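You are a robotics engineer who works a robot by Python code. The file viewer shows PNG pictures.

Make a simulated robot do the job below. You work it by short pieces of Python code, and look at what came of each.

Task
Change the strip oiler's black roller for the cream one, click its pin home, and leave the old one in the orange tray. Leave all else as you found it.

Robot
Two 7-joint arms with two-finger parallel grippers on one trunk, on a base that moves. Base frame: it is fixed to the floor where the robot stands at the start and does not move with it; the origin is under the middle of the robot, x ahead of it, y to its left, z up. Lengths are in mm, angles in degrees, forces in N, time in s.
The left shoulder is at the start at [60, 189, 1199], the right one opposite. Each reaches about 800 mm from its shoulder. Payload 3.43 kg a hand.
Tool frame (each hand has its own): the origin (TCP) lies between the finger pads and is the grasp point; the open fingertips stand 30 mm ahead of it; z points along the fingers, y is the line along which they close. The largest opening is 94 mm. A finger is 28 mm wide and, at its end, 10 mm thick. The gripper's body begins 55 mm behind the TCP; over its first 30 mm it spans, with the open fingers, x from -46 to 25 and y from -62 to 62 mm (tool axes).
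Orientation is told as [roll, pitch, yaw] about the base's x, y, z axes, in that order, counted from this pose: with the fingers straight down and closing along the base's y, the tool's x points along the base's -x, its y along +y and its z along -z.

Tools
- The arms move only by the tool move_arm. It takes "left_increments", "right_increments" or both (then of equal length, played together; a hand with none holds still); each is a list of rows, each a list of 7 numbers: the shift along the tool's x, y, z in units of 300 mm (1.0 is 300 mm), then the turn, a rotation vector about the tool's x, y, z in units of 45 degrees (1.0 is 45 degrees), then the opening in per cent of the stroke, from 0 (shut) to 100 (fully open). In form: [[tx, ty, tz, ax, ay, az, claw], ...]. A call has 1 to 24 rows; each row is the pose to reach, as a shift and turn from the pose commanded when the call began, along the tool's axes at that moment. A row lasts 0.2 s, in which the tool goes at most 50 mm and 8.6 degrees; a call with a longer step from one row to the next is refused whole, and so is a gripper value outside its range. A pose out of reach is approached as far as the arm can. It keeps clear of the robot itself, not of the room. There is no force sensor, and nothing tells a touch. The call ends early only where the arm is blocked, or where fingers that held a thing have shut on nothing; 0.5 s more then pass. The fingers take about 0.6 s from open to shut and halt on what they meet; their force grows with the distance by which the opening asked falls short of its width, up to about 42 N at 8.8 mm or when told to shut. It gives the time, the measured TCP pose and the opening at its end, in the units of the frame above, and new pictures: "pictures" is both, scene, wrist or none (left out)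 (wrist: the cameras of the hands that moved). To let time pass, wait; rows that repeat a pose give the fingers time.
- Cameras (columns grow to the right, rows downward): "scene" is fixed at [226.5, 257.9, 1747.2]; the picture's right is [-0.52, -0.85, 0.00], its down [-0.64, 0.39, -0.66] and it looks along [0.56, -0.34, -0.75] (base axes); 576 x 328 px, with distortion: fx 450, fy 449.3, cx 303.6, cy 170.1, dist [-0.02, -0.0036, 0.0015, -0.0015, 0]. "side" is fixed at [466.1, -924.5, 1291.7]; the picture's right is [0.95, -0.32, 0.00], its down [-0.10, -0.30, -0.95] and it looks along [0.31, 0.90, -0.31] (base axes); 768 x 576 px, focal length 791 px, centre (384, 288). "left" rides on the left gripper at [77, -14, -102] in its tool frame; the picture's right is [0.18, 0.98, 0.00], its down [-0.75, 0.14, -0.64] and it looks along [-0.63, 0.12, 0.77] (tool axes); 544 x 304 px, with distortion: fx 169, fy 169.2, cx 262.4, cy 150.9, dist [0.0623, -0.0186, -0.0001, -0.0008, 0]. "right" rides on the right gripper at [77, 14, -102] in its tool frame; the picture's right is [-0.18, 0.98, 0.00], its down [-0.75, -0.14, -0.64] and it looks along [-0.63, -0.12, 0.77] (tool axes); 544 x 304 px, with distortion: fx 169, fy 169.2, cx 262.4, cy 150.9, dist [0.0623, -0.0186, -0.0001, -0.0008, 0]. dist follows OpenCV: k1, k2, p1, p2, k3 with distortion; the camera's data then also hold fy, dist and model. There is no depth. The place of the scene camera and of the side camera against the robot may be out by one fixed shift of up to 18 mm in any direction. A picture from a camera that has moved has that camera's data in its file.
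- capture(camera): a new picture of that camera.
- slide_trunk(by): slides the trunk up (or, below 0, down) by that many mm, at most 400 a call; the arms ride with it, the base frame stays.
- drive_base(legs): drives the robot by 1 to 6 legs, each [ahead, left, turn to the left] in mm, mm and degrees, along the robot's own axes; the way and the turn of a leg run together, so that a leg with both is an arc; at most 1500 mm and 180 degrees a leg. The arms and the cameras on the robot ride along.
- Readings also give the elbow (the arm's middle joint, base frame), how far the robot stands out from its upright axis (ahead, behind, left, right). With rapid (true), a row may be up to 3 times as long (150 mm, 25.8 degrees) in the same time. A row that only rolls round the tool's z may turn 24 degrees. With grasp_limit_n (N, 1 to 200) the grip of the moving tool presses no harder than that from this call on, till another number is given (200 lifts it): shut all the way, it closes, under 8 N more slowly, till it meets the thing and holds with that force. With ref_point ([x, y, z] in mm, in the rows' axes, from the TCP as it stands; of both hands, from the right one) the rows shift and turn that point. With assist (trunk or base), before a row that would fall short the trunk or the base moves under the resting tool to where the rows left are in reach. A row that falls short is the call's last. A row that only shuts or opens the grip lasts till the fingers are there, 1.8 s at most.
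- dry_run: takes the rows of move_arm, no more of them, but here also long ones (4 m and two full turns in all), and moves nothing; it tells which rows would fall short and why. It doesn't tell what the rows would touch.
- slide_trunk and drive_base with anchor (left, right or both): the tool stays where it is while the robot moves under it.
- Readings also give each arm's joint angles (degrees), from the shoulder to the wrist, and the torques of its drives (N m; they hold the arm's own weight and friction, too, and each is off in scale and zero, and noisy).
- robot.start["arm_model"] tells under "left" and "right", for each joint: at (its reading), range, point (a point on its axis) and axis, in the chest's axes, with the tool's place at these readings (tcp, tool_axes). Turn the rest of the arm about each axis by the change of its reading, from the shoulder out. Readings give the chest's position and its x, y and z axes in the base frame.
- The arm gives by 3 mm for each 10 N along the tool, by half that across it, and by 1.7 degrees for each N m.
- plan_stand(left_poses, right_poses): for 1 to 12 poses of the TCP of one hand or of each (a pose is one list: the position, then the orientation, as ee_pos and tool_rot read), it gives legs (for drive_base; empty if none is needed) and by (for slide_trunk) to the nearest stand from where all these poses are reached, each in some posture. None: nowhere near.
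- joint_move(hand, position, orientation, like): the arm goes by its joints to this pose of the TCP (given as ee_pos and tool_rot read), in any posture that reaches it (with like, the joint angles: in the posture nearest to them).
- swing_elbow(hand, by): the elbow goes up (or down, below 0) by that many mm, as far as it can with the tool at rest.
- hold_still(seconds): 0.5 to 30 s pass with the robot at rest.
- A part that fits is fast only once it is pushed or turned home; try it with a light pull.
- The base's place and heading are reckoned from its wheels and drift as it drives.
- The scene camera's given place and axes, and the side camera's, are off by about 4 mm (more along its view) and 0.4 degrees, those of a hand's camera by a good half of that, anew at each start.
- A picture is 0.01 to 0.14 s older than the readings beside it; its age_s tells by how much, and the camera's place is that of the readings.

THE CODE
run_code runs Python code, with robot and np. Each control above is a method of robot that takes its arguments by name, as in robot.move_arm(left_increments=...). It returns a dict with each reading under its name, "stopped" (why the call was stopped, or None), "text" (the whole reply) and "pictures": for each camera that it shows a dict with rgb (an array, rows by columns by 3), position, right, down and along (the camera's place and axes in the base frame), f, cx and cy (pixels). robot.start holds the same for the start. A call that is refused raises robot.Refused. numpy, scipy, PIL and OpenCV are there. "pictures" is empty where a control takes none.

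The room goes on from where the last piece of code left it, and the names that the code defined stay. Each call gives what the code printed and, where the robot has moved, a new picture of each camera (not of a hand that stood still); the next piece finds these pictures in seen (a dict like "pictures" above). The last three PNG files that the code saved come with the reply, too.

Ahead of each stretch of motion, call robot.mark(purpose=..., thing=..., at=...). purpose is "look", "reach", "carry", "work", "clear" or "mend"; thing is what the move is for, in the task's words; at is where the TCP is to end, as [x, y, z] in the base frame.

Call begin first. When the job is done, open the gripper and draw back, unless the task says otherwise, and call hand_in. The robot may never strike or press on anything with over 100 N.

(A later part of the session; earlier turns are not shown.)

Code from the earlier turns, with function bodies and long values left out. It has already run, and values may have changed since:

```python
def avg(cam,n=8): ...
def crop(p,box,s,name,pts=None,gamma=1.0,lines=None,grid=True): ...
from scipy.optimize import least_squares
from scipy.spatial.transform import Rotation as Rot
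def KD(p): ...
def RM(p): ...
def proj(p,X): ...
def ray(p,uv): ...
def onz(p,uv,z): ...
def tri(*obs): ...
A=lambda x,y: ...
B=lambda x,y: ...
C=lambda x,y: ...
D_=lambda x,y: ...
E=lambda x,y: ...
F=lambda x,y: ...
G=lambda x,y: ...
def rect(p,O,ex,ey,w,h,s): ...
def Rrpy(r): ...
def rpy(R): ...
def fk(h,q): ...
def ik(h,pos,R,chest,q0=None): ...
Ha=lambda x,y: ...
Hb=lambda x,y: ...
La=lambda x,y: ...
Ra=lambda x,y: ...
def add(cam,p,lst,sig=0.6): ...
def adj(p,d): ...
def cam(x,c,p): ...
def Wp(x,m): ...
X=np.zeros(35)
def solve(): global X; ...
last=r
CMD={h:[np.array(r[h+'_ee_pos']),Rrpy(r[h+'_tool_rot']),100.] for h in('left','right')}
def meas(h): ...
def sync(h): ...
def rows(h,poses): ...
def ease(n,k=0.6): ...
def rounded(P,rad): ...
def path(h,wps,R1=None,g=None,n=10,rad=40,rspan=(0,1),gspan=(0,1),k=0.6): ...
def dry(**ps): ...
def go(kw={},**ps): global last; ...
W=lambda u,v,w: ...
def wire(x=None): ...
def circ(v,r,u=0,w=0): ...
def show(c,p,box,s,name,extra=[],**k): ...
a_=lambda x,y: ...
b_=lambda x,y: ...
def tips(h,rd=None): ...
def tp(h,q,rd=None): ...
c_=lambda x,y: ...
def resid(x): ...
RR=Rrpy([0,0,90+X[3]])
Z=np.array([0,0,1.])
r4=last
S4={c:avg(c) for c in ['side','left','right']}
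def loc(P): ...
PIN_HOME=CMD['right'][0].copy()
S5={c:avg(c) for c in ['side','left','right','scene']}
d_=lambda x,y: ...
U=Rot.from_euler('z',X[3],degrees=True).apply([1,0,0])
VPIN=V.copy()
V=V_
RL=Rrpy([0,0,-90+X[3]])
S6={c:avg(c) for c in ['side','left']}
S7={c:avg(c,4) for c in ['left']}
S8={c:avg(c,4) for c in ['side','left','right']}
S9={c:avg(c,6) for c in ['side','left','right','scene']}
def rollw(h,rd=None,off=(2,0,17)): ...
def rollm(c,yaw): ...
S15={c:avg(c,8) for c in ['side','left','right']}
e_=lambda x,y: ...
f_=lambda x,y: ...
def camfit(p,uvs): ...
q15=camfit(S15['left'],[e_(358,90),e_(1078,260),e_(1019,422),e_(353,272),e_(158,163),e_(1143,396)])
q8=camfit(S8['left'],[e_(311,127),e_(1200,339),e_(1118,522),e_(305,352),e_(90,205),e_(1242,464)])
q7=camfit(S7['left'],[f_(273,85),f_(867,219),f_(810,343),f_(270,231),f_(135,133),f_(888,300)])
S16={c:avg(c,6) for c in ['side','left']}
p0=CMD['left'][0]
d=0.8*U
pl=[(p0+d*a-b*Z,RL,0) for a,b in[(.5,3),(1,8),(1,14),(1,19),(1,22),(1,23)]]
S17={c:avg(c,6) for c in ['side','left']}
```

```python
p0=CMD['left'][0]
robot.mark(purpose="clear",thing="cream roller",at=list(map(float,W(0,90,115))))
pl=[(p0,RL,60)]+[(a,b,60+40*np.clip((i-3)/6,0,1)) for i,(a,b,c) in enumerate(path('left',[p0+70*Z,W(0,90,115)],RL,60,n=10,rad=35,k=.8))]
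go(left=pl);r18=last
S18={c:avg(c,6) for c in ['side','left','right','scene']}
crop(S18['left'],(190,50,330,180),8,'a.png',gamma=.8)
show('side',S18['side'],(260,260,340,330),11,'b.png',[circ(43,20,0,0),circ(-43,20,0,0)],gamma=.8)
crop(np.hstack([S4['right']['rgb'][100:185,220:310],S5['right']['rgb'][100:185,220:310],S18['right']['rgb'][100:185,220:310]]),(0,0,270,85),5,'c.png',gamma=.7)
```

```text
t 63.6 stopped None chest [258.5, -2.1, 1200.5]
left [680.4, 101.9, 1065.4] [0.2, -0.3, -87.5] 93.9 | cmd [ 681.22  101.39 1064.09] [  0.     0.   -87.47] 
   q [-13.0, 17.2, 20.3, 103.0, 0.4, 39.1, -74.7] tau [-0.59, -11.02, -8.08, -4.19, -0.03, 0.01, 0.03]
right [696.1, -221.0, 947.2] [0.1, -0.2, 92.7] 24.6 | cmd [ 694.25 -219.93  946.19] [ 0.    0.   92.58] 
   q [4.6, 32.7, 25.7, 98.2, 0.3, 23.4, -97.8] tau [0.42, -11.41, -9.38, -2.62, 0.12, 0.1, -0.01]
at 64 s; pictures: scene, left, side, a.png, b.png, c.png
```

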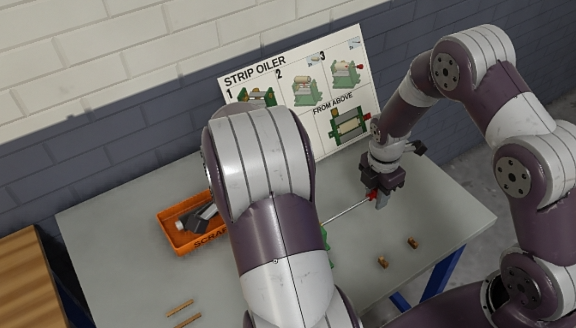

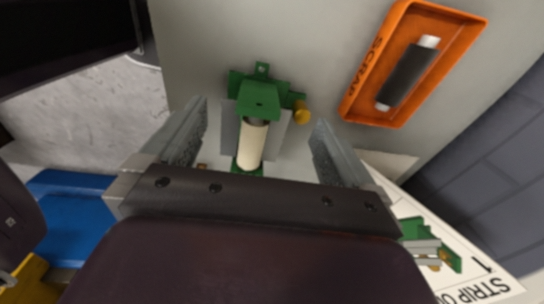

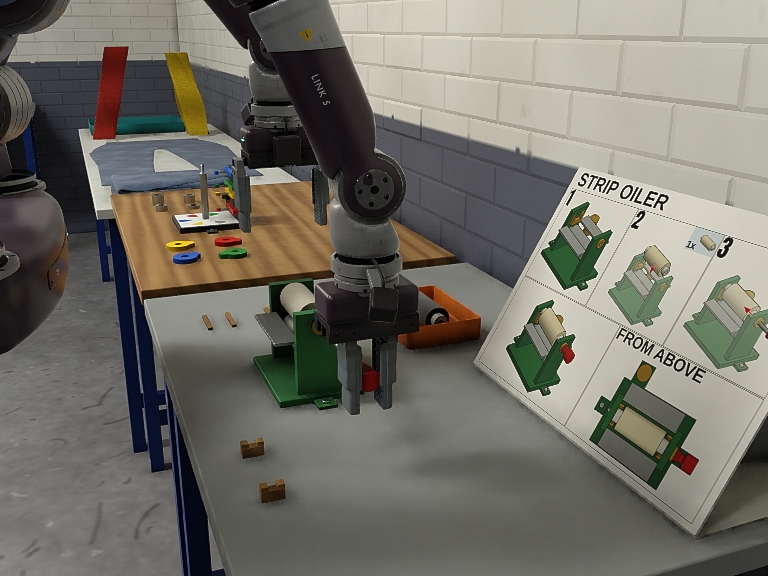

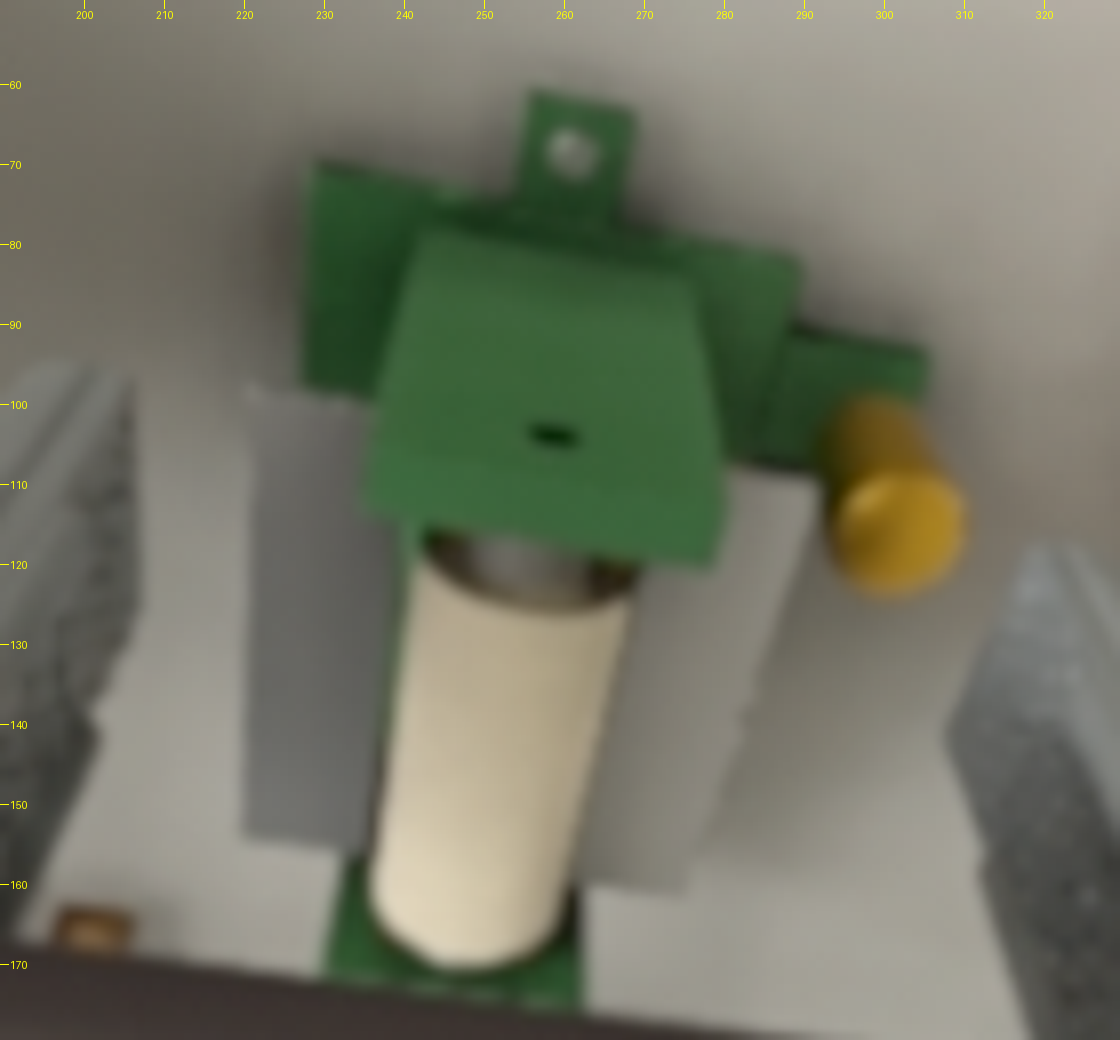

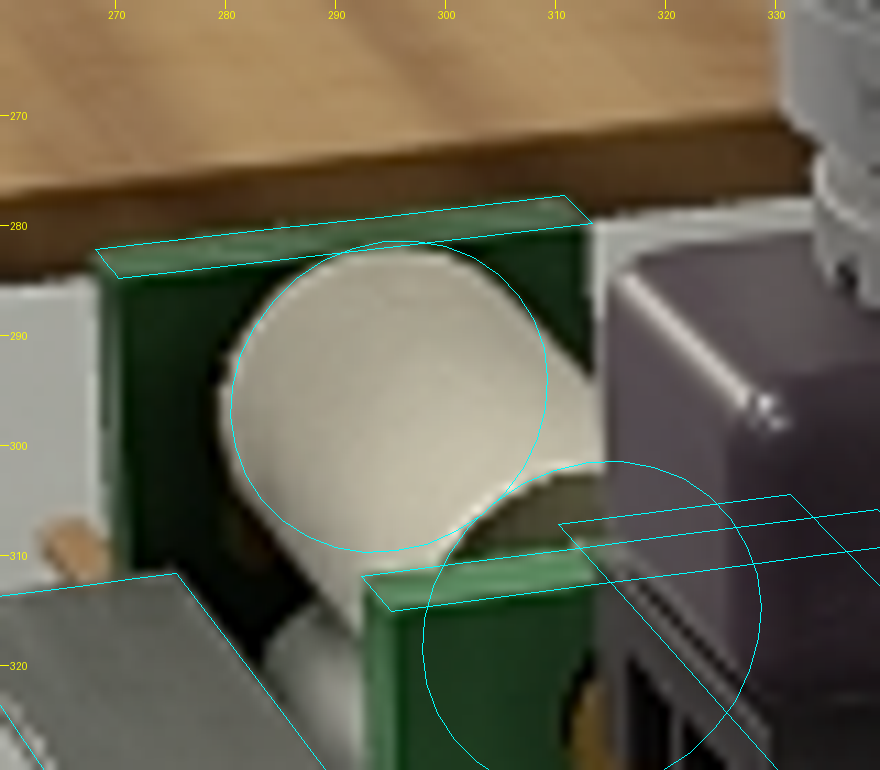

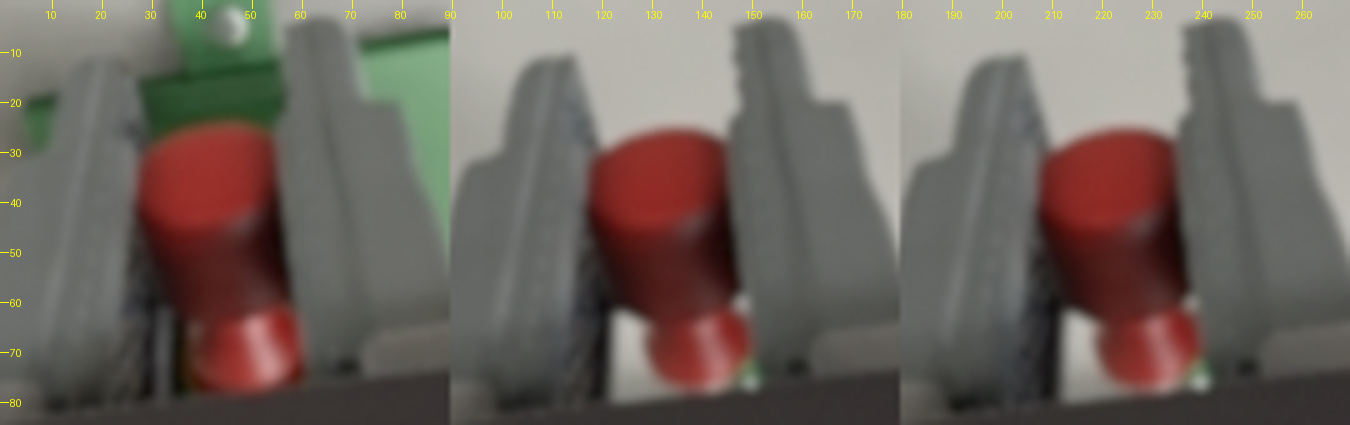

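```python
robot.mark(purpose="work",thing="pin",at=list(map(float,PIN_HOME)))
def push(ds): go(right=[(PIN_HOME-d*VPIN,RR,0) for d in ds]);print('out by',-(np.array(last['right_ee_pos'])-r4['right_ee_pos'])@VPIN,loc(last['right_ee_pos']))
def look():
    Sx={c:avg(c,6) for c in ['side','left','right']}
    crop(Sx['left'],(190,50,330,180),7,'a.png',gamma=.8)
    show('side',Sx['side'],(260,260,400,420),6,'b.png',[circ(43,20,0,0),circ(-43,20,0,0)],gamma=.8)
    crop(np.hstack([S4['right']['rgb'][85:185,220:310],S18['right']['rgb'][85:185,220:310],Sx['right']['rgb'][85:185,220:310]]),(0,0,270,100),5,'c.png',gamma=.7)
    return Sx
push([129.5,127.5,125,122.5,120]);S19=look()
```

```text
t 65.3 stopped None chest [258.5, -2.1, 1200.5]
left [680.6, 102.3, 1065.7] [0.2, -0.3, -87.5] 93.9 | cmd [ 681.22  101.39 1064.09] [  0.     0.   -87.47] 
   q [-13.0, 17.3, 20.2, 102.9, 0.3, 39.2, -74.7] tau [-0.13, -11.47, -7.99, -3.98, 0.06, -0.06, 0.02]
right [694.3, -207.2, 946.6] [0.1, -0.2, 92.7] 24.6 | cmd [ 693.76 -208.94  946.19] [ 0.    0.   92.58] 
   q [2.8, 32.6, 26.0, 98.4, 0.5, 23.0, -96.1] tau [0.31, -11.78, -9.15, -2.33, 0.1, 0.09, -0.07]
out by 118.60044468743722 [  -0.55 -218.87   -2.49]
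at 66 s; pictures: scene, right, side, a.png, b.png, c.png
```

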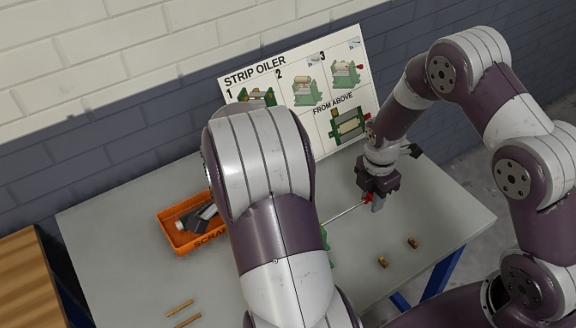

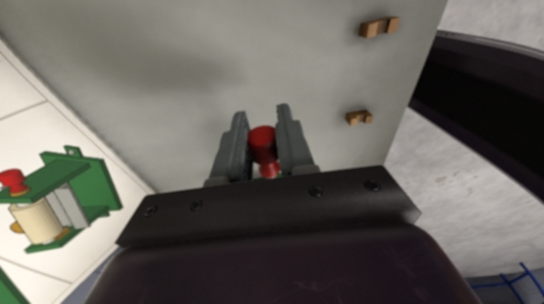

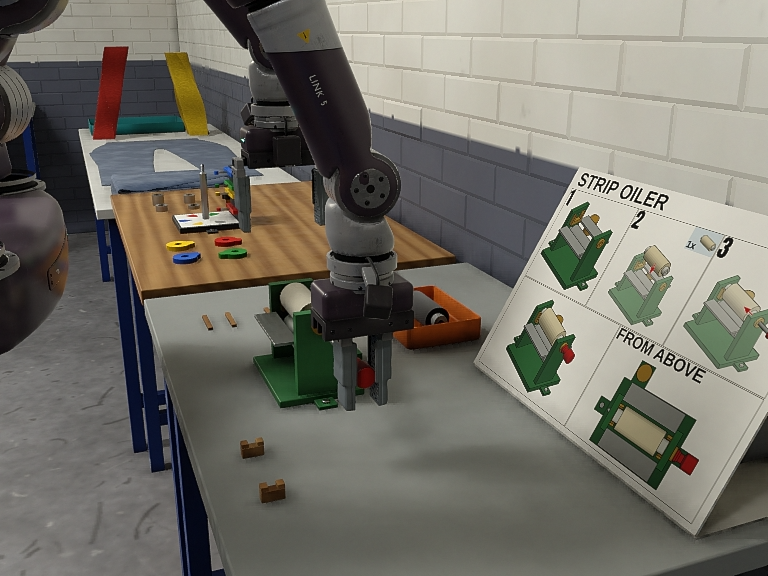

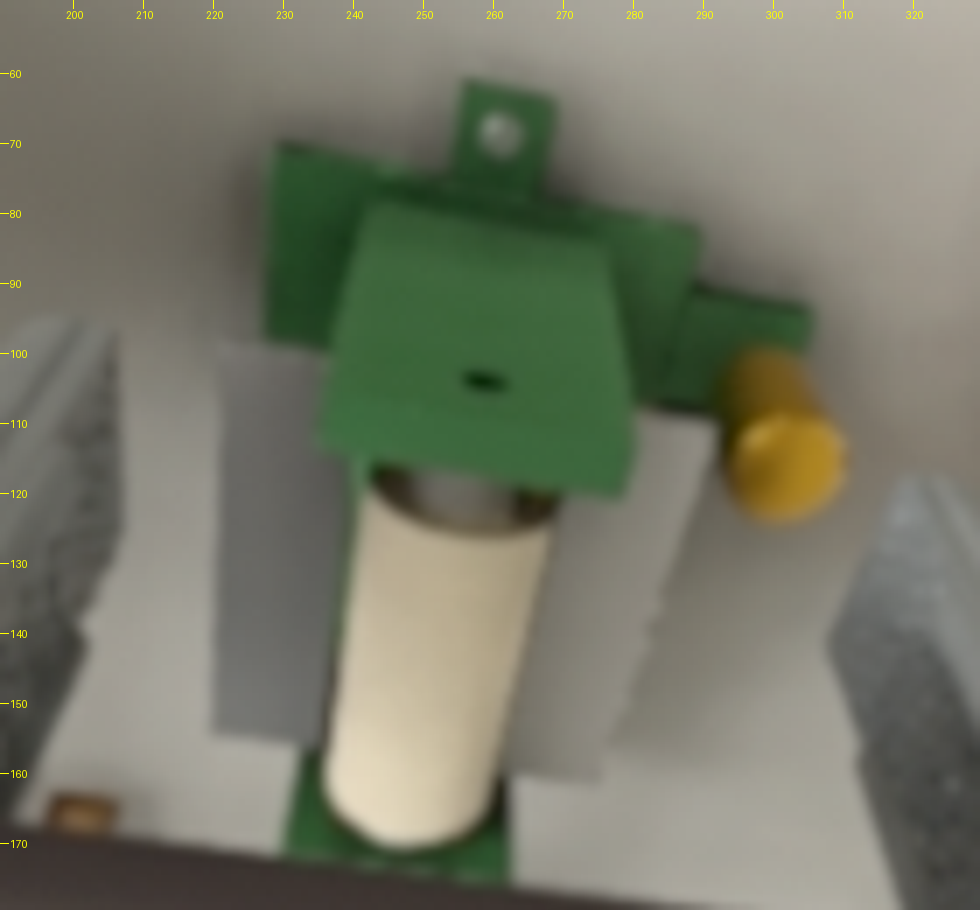

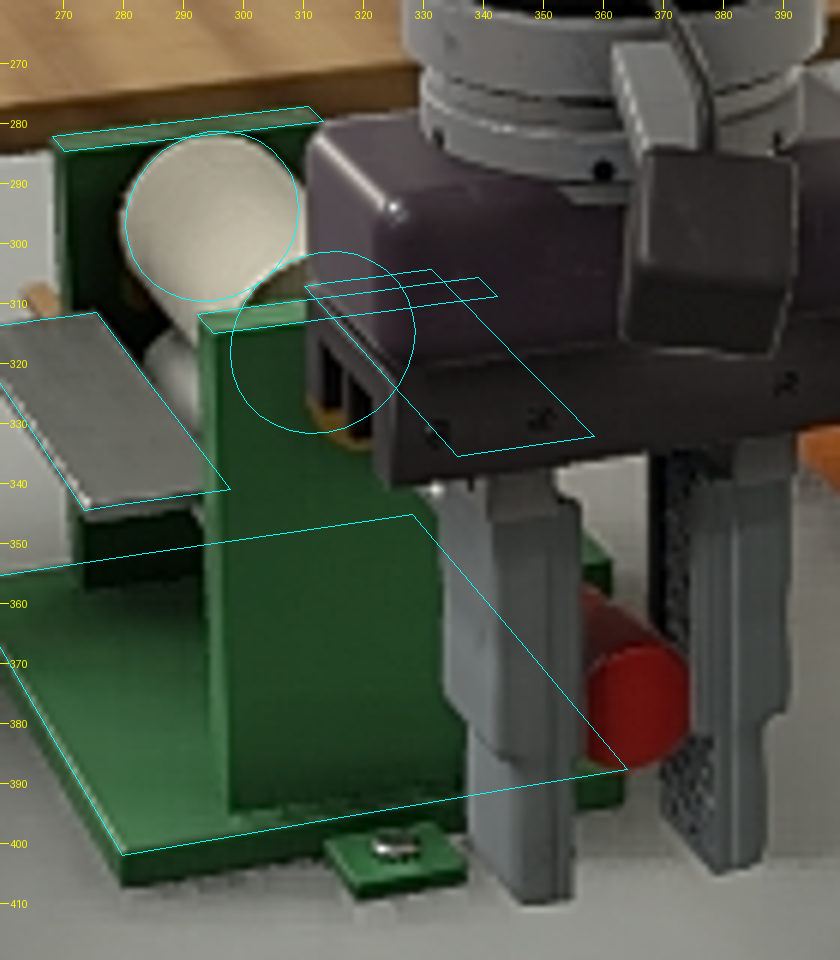

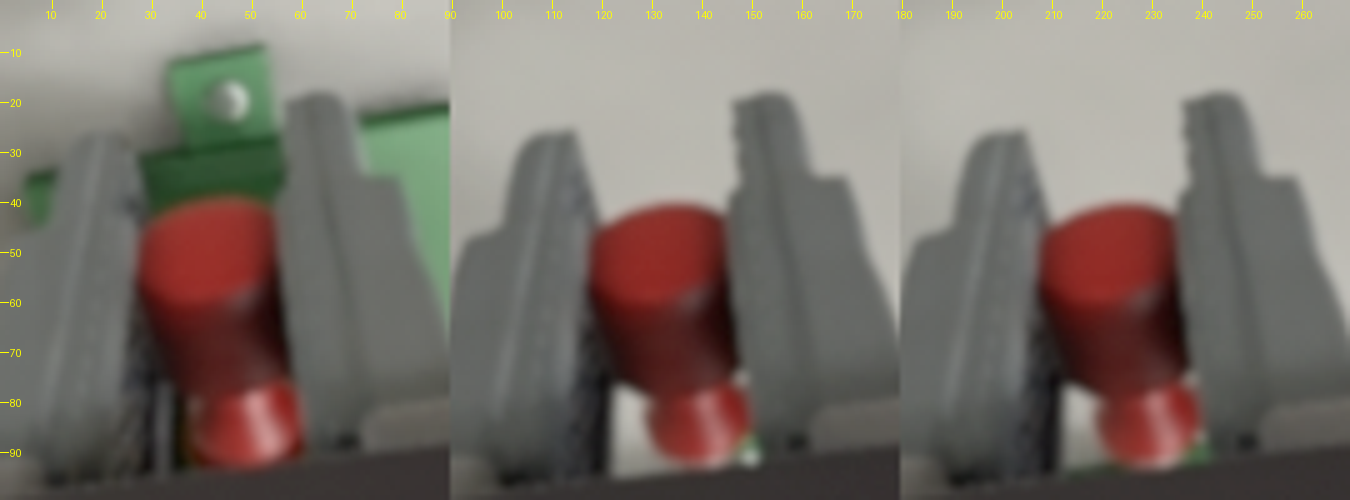

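```python
push([116,108,97,84,70,56,43,33,26,21,17.5,14.5,12,10.5]);S20=look()
```

```text
t 70.5 stopped None chest [260.6, -1.7, 1200.7]
left [680.5, 101.4, 1065.8] [0.2, -0.2, -87.4] 93.9 | cmd [ 681.22  101.39 1064.09] [  0.     0.   -87.47] 
   q [-13.0, 17.2, 20.2, 103.0, 0.3, 39.2, -74.6] tau [-0.06, -11.35, -8.12, -4.09, 0.06, -0.05, -0.01]
right [690.4, -103.8, 947.2] [0.1, -0.2, 92.2] 24.5 | cmd [688.83 -99.55 946.19] [ 0.    0.   92.58] 
   q [-13.3, 32.9, 25.8, 97.5, 0.3, 23.7, -79.4] tau [-3.15, -11.1, -9.26, -2.53, 0.51, 0.12, -0.15]
out by 15.129713140205379 [   0.12 -115.4    -1.89]
at 71 s; pictures: scene, right, side, a.png, b.png, c.png
```

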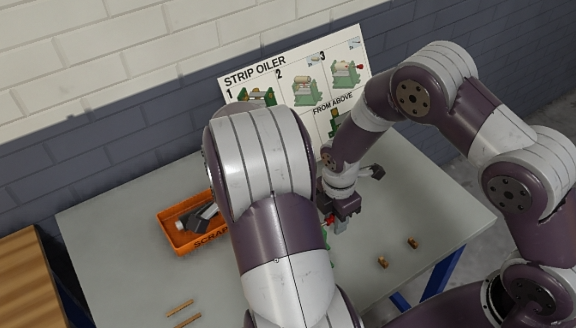

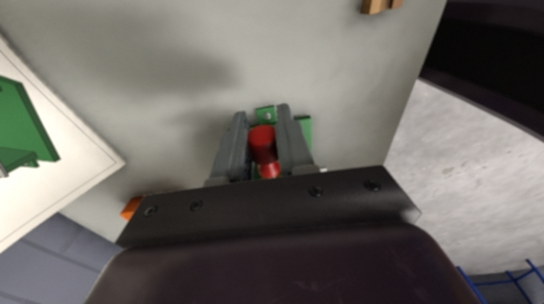

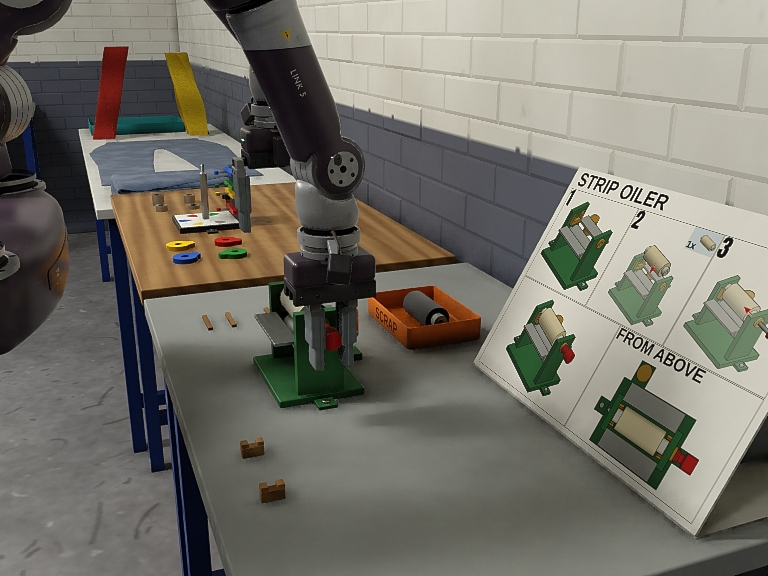

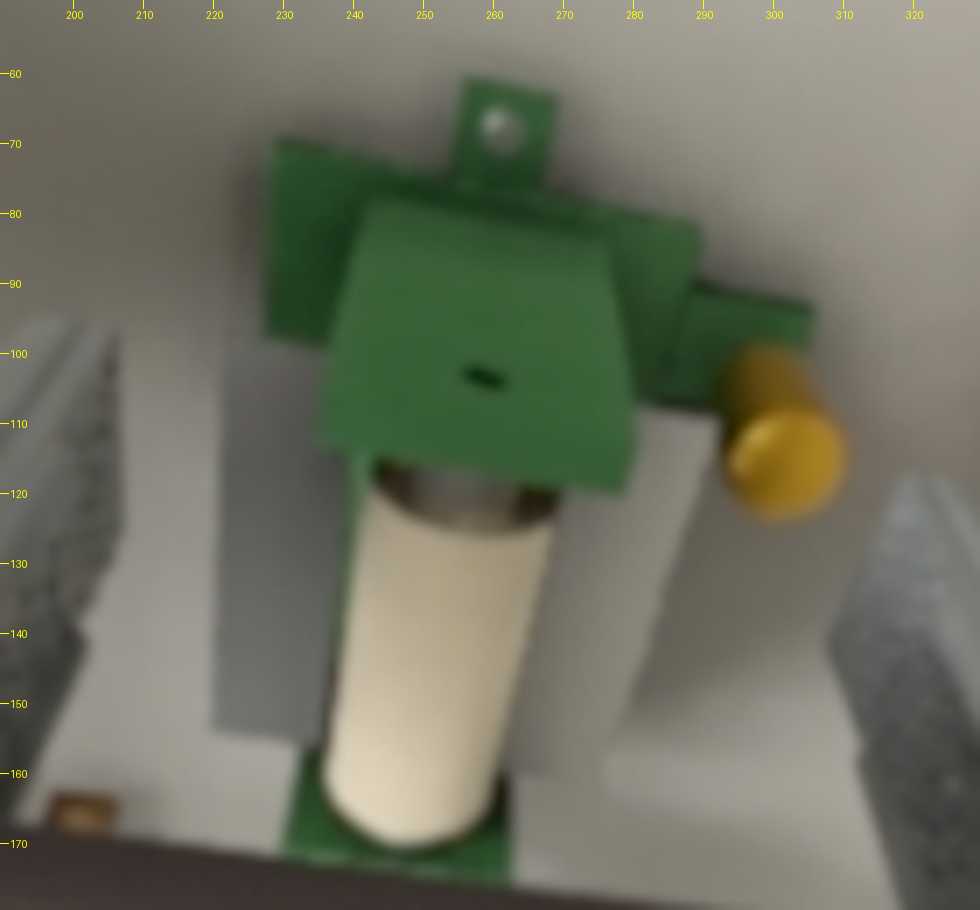

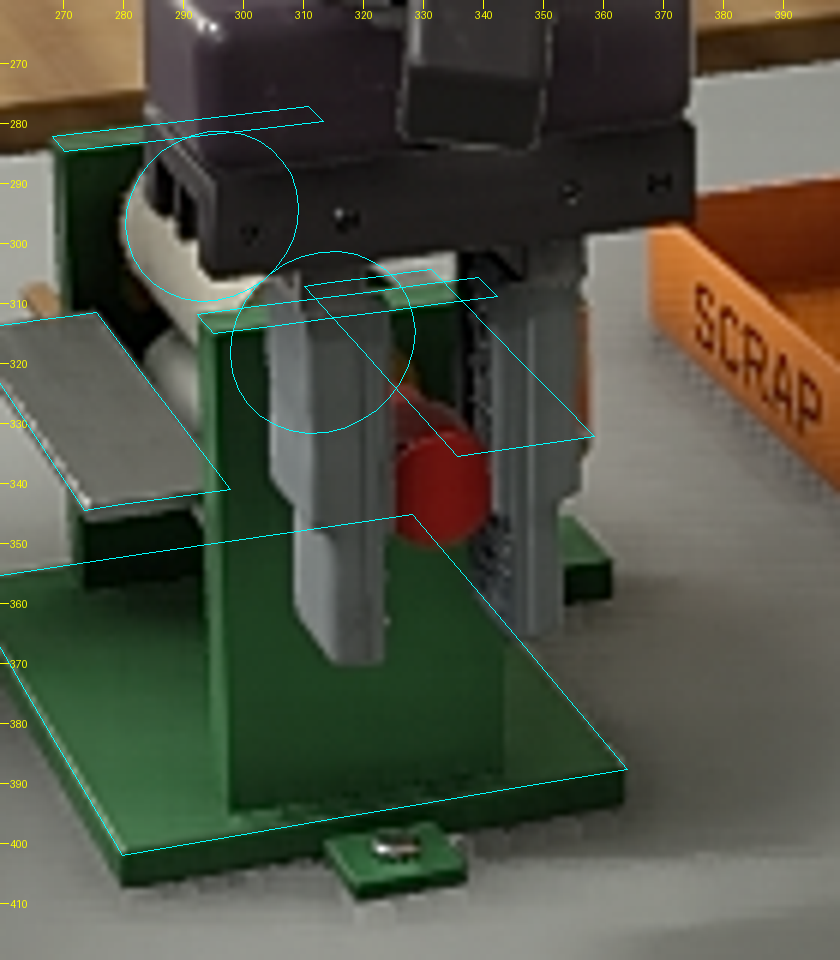

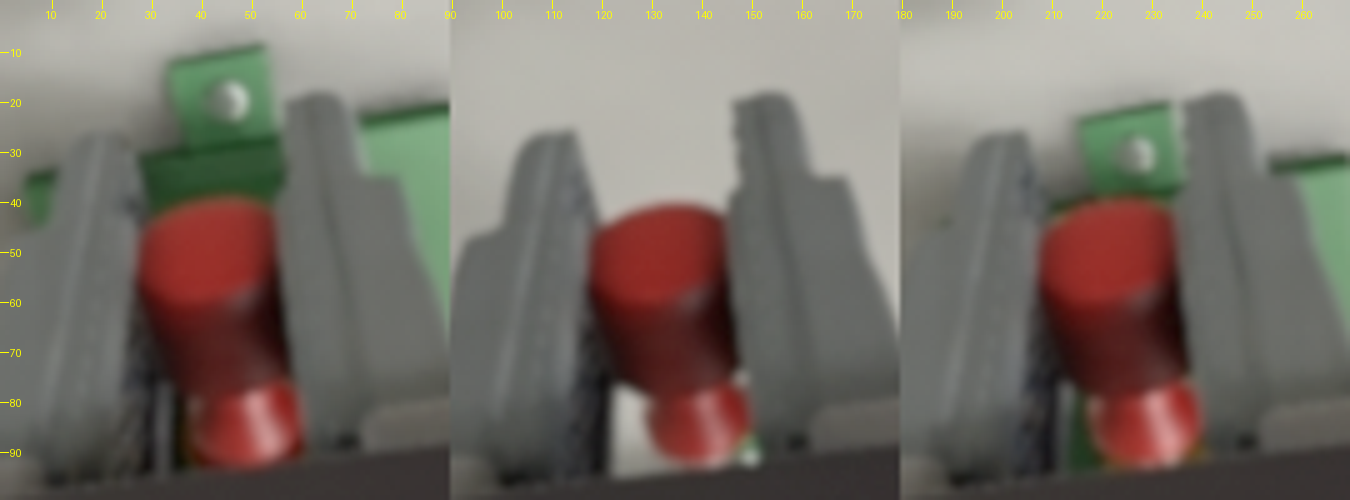

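```python
S20['side']=avg('side',16);S20['right']=avg('right',10);S20['scene']=avg('scene',10)
show('side',S20['side'],(305,315,355,360),20,'a.png',[circ(-125.3,12)],gamma=.7)
show('side',S4['side'],(305,315,355,360),20,'b.png',[circ(-110,12)],gamma=.7)
crop(np.hstack([S4['right']['rgb'][85:185,215:325],S20['right']['rgb'][85:185,215:325]]),(0,0,220,100),7,'c.png',gamma=.7)
def wrench(h,rd,tau0):
    q=np.array(rd[h+'_joint angles']);p,R,_=fk(h,q);J=np.zeros((6,7))
    for i in range(7):
        dq=q.copy();dq[i]+=.01;p2,R2,_=fk(h,dq);J[:3,i]=(p2-p)/1000/np.radians(.01);J[3:,i]=Rot.from_matrix(R2@R.T).as_rotvec()/np.radians(.01)
    Wt=np.diag(1/np.array([.3,.4,.3,.2,.05,.05,.03]))
    return np.linalg.lstsq(Wt@J.T,Wt@(np.array(rd[h+'_joint torques'])-tau0),rcond=None)[0]
tau0=np.array([0.4,-11.6,-9.2,-2.5,0.06,0.08,0.02])
print('now',wrench('right',last,tau0));print('at grip',wrench('right',r4,tau0));print(last['robot x, y, heading'],last['chest axes'],r4['robot x, y, heading'],r4['chest axes'])
```

```text
now [-1.02  8.87 -0.92 -0.36  0.17  0.17]
at grip [-2.18 -1.78 -1.55 -0.   -0.24  0.04]
[255.9, -1.1, 0.1] [[1.0, -0.0021, -0.0021], [0.0021, 1.0, 0.0012], [0.0021, -0.0012, 1.0]] [255.9, -1.1, 0.1] [[1.0, -0.0021, -0.0018], [0.0021, 1.0, -0.0004], [0.0018, 0.0004, 1.0]]
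at 73 s; pictures: a.png, b.png, c.png
```

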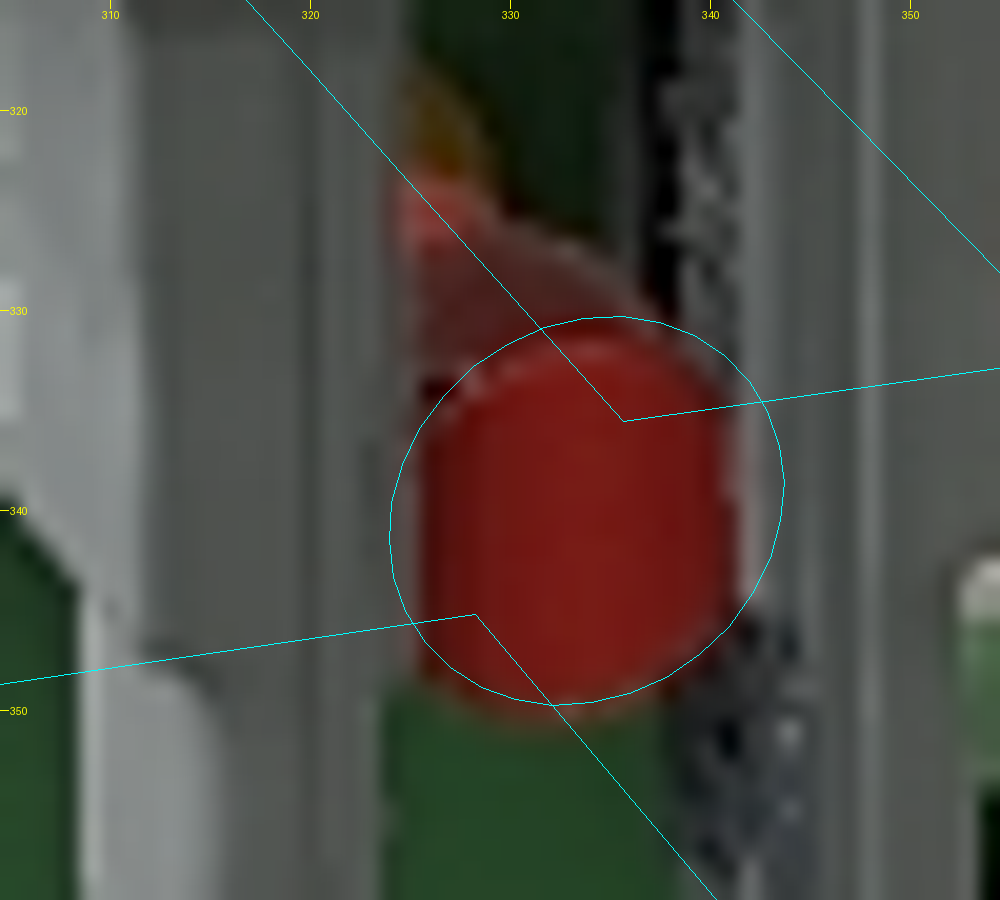

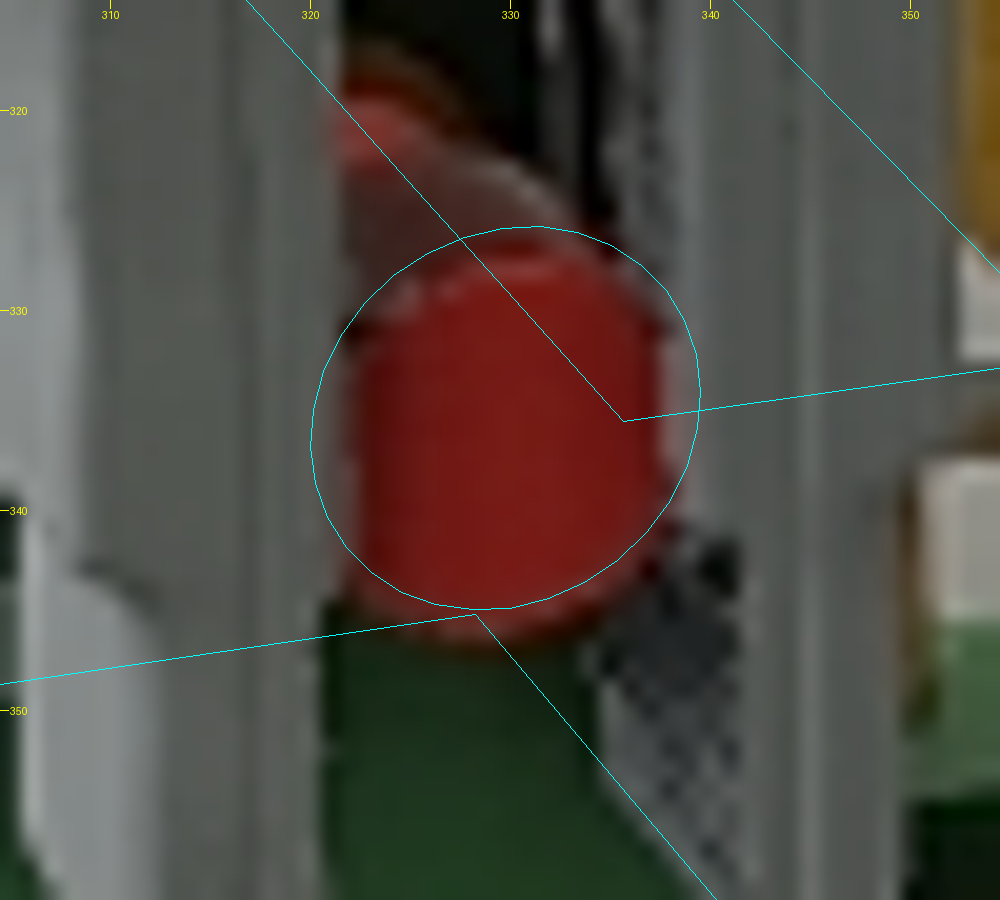

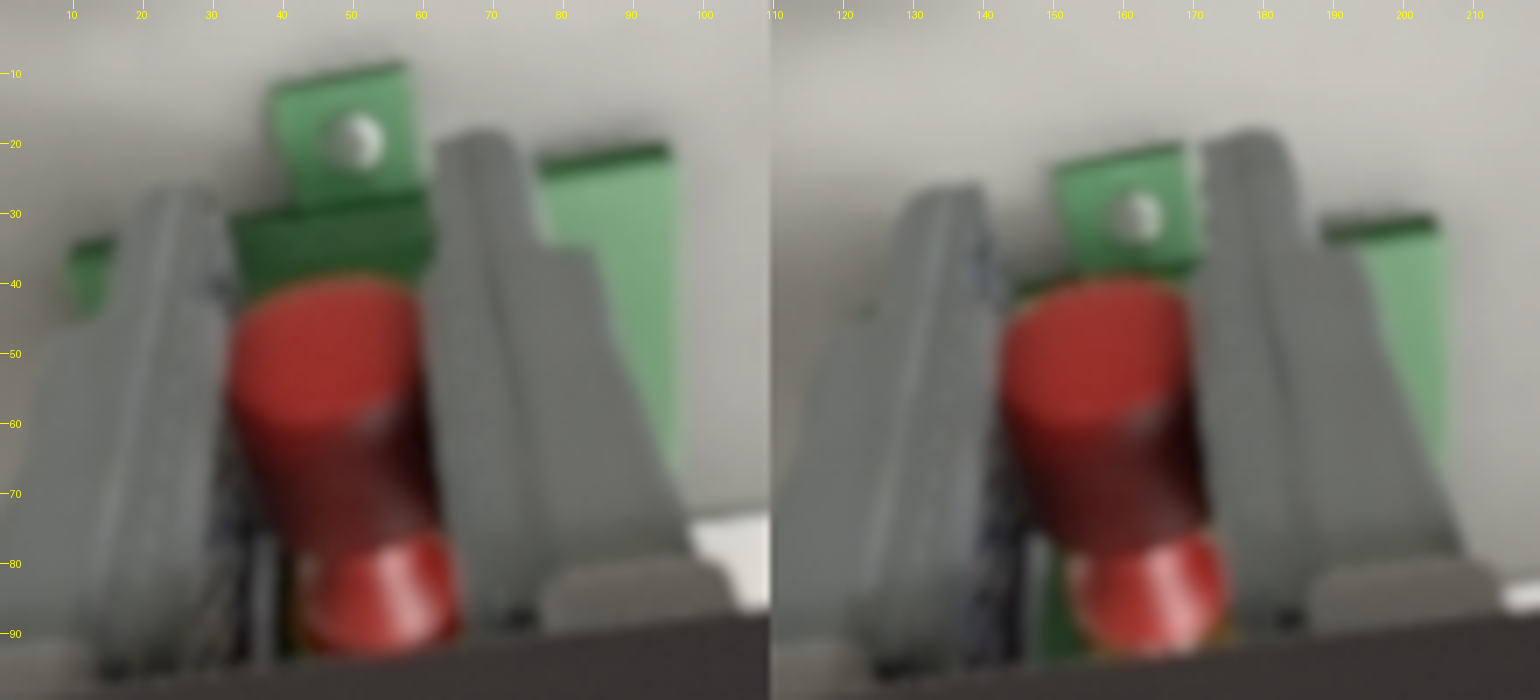

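```python
def pinpose(d,up=0,side=0):
    Rw=Rot.from_rotvec(np.radians(up)*U+np.radians(side)*Z).as_matrix()
    p=PIN_HOME-d*VPIN;piv=PIN_HOME+35*VPIN+3*Z
    return (piv+Rw@(p-piv),Rw@RR,0)
def push2(lst):
    go(right=[pinpose(*a) for a in lst]);print('out by',-(np.array(last['right_ee_pos'])-r4['right_ee_pos'])@VPIN,loc(last['right_ee_pos']),'wrench',wrench('right',last,tau0))
push2([(10,.4,0),(9,.8,0),(7.5,.9,0),(6,.9,0)]);S21=look()
```

```text
t 76.6 stopped None chest [260.9, -2.2, 1200.7]
left [681.7, 101.9, 1065.1] [0.2, -0.2, -87.5] 93.9 | cmd [ 681.22  101.39 1064.09] [  0.     0.   -87.47] 
   q [-13.0, 17.2, 20.2, 103.0, 0.3, 39.2, -74.6] tau [0.01, -11.87, -7.98, -3.87, 0.06, -0.06, -0.01]
right [689.8, -99.1, 947.1] [0.1, -0.5, 92.5] 24.5 | cmd [688.62 -95.01 945.55] [-0.   -0.9  92.58] 
   q [-14.0, 33.1, 25.8, 97.3, 0.9, 23.7, -79.6] tau [-3.92, -11.33, -8.98, -2.28, 0.99, 0.18, -0.09]
out by 10.40746259398101 [  -0.27 -110.67   -1.99] wrench [-3.04 10.6  -0.41  0.3   0.06  0.11]
at 77 s; pictures: scene, right, side, a.png, b.png, c.png
```

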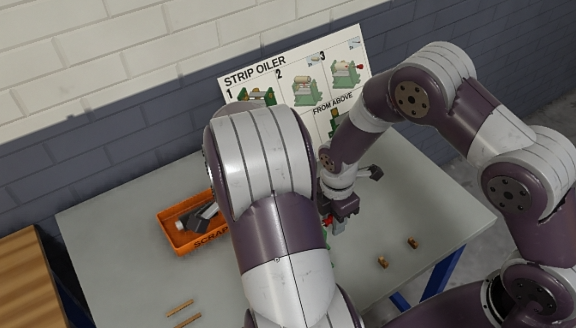

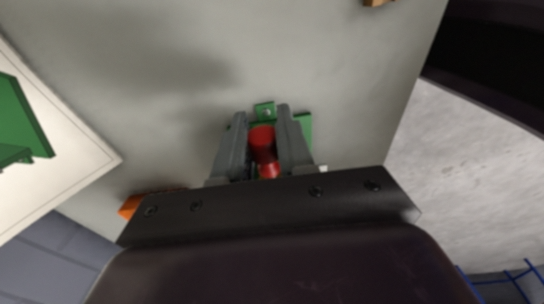

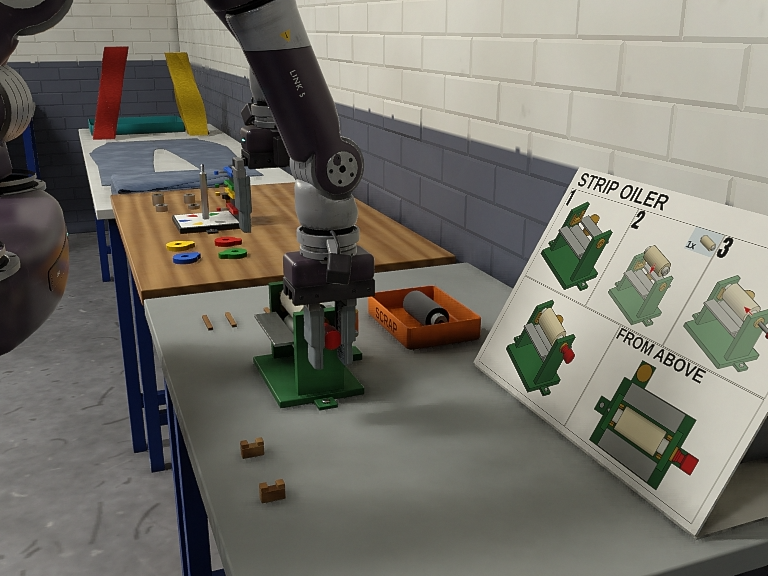

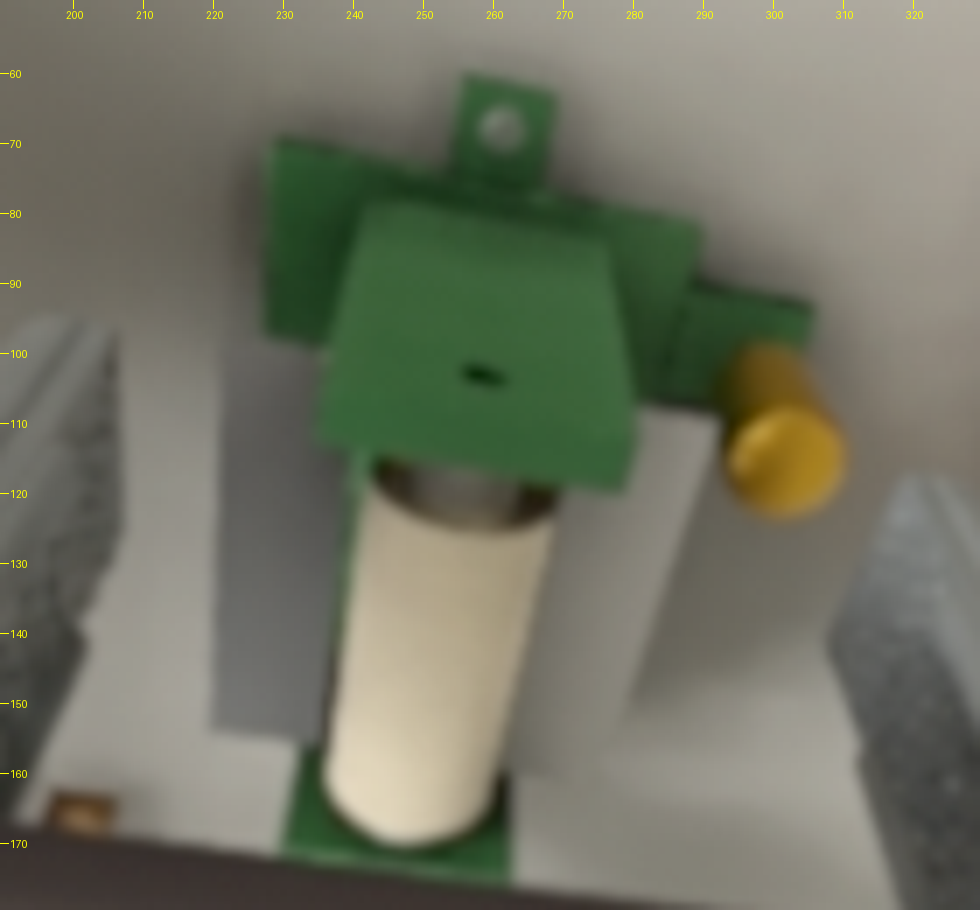

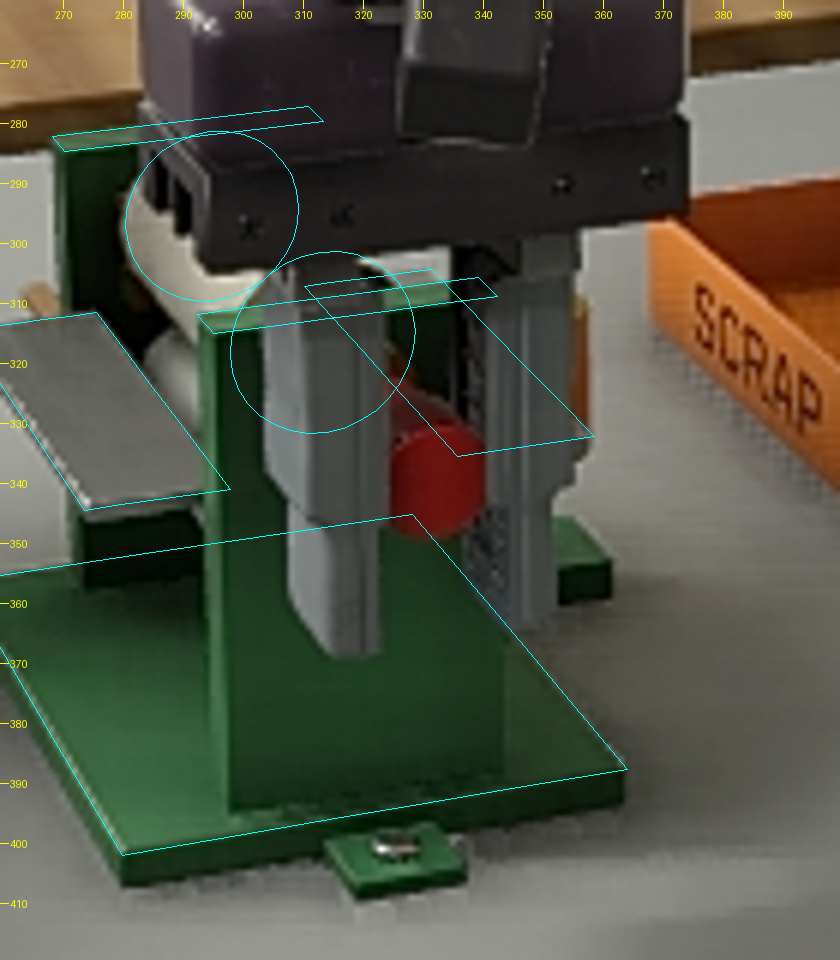

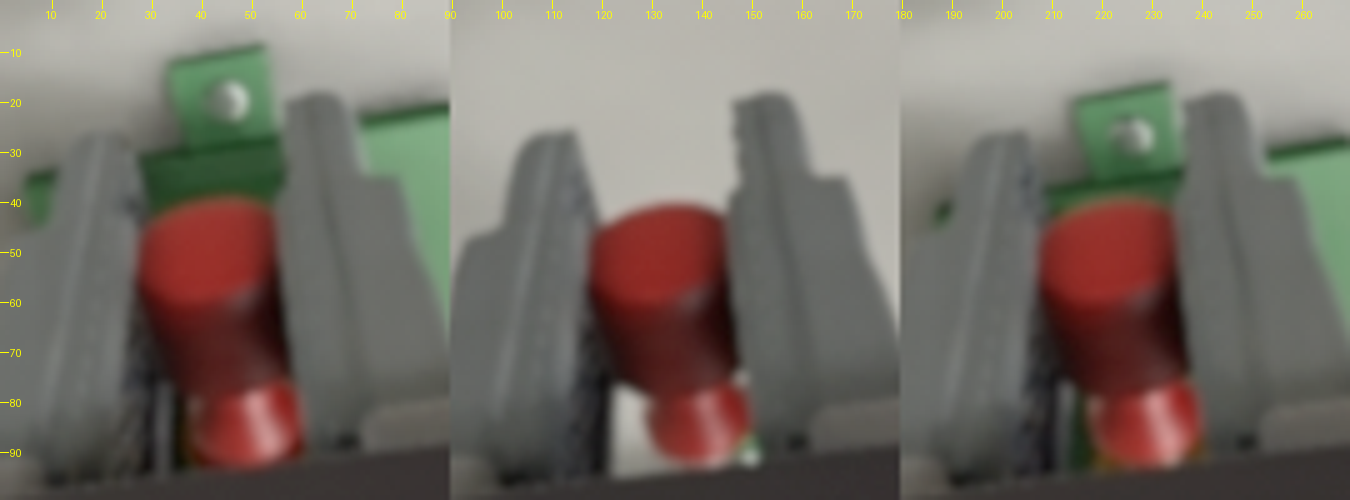

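```python
push2([(4,.7,0),(1.5,.6,0),(-1,.5,0),(-3.5,.5,0),(-5.5,.5,0),(-7,.5,0)]);S22=look()
```

```text
t 80.5 stopped None chest [260.1, -3.6, 1199.5]
left [682.8, 99.0, 1065.3] [0.2, -0.2, -87.5] 93.9 | cmd [ 681.22  101.39 1064.09] [  0.     0.   -87.47] 
   q [-13.0, 17.2, 20.2, 103.0, 0.4, 39.2, -74.7] tau [0.39, -11.99, -7.69, -3.8, 0.09, -0.1, -0.02]
right [690.2, -88.2, 948.4] [0.1, -0.8, 92.8] 24.5 | cmd [688.04 -82.04 945.95] [-0.   -0.5  92.58] 
   q [-15.5, 33.5, 25.5, 96.6, 1.4, 24.4, -78.6] tau [-5.7, -11.45, -9.75, -3.29, 1.82, -0.22, -0.07]
out by -0.46346868755306087 [  0.61 -99.8   -0.69] wrench [-1.52 15.79 -1.51  1.16  0.49  0.09]
at 81 s; pictures: scene, right, side, a.png, b.png, c.png
```

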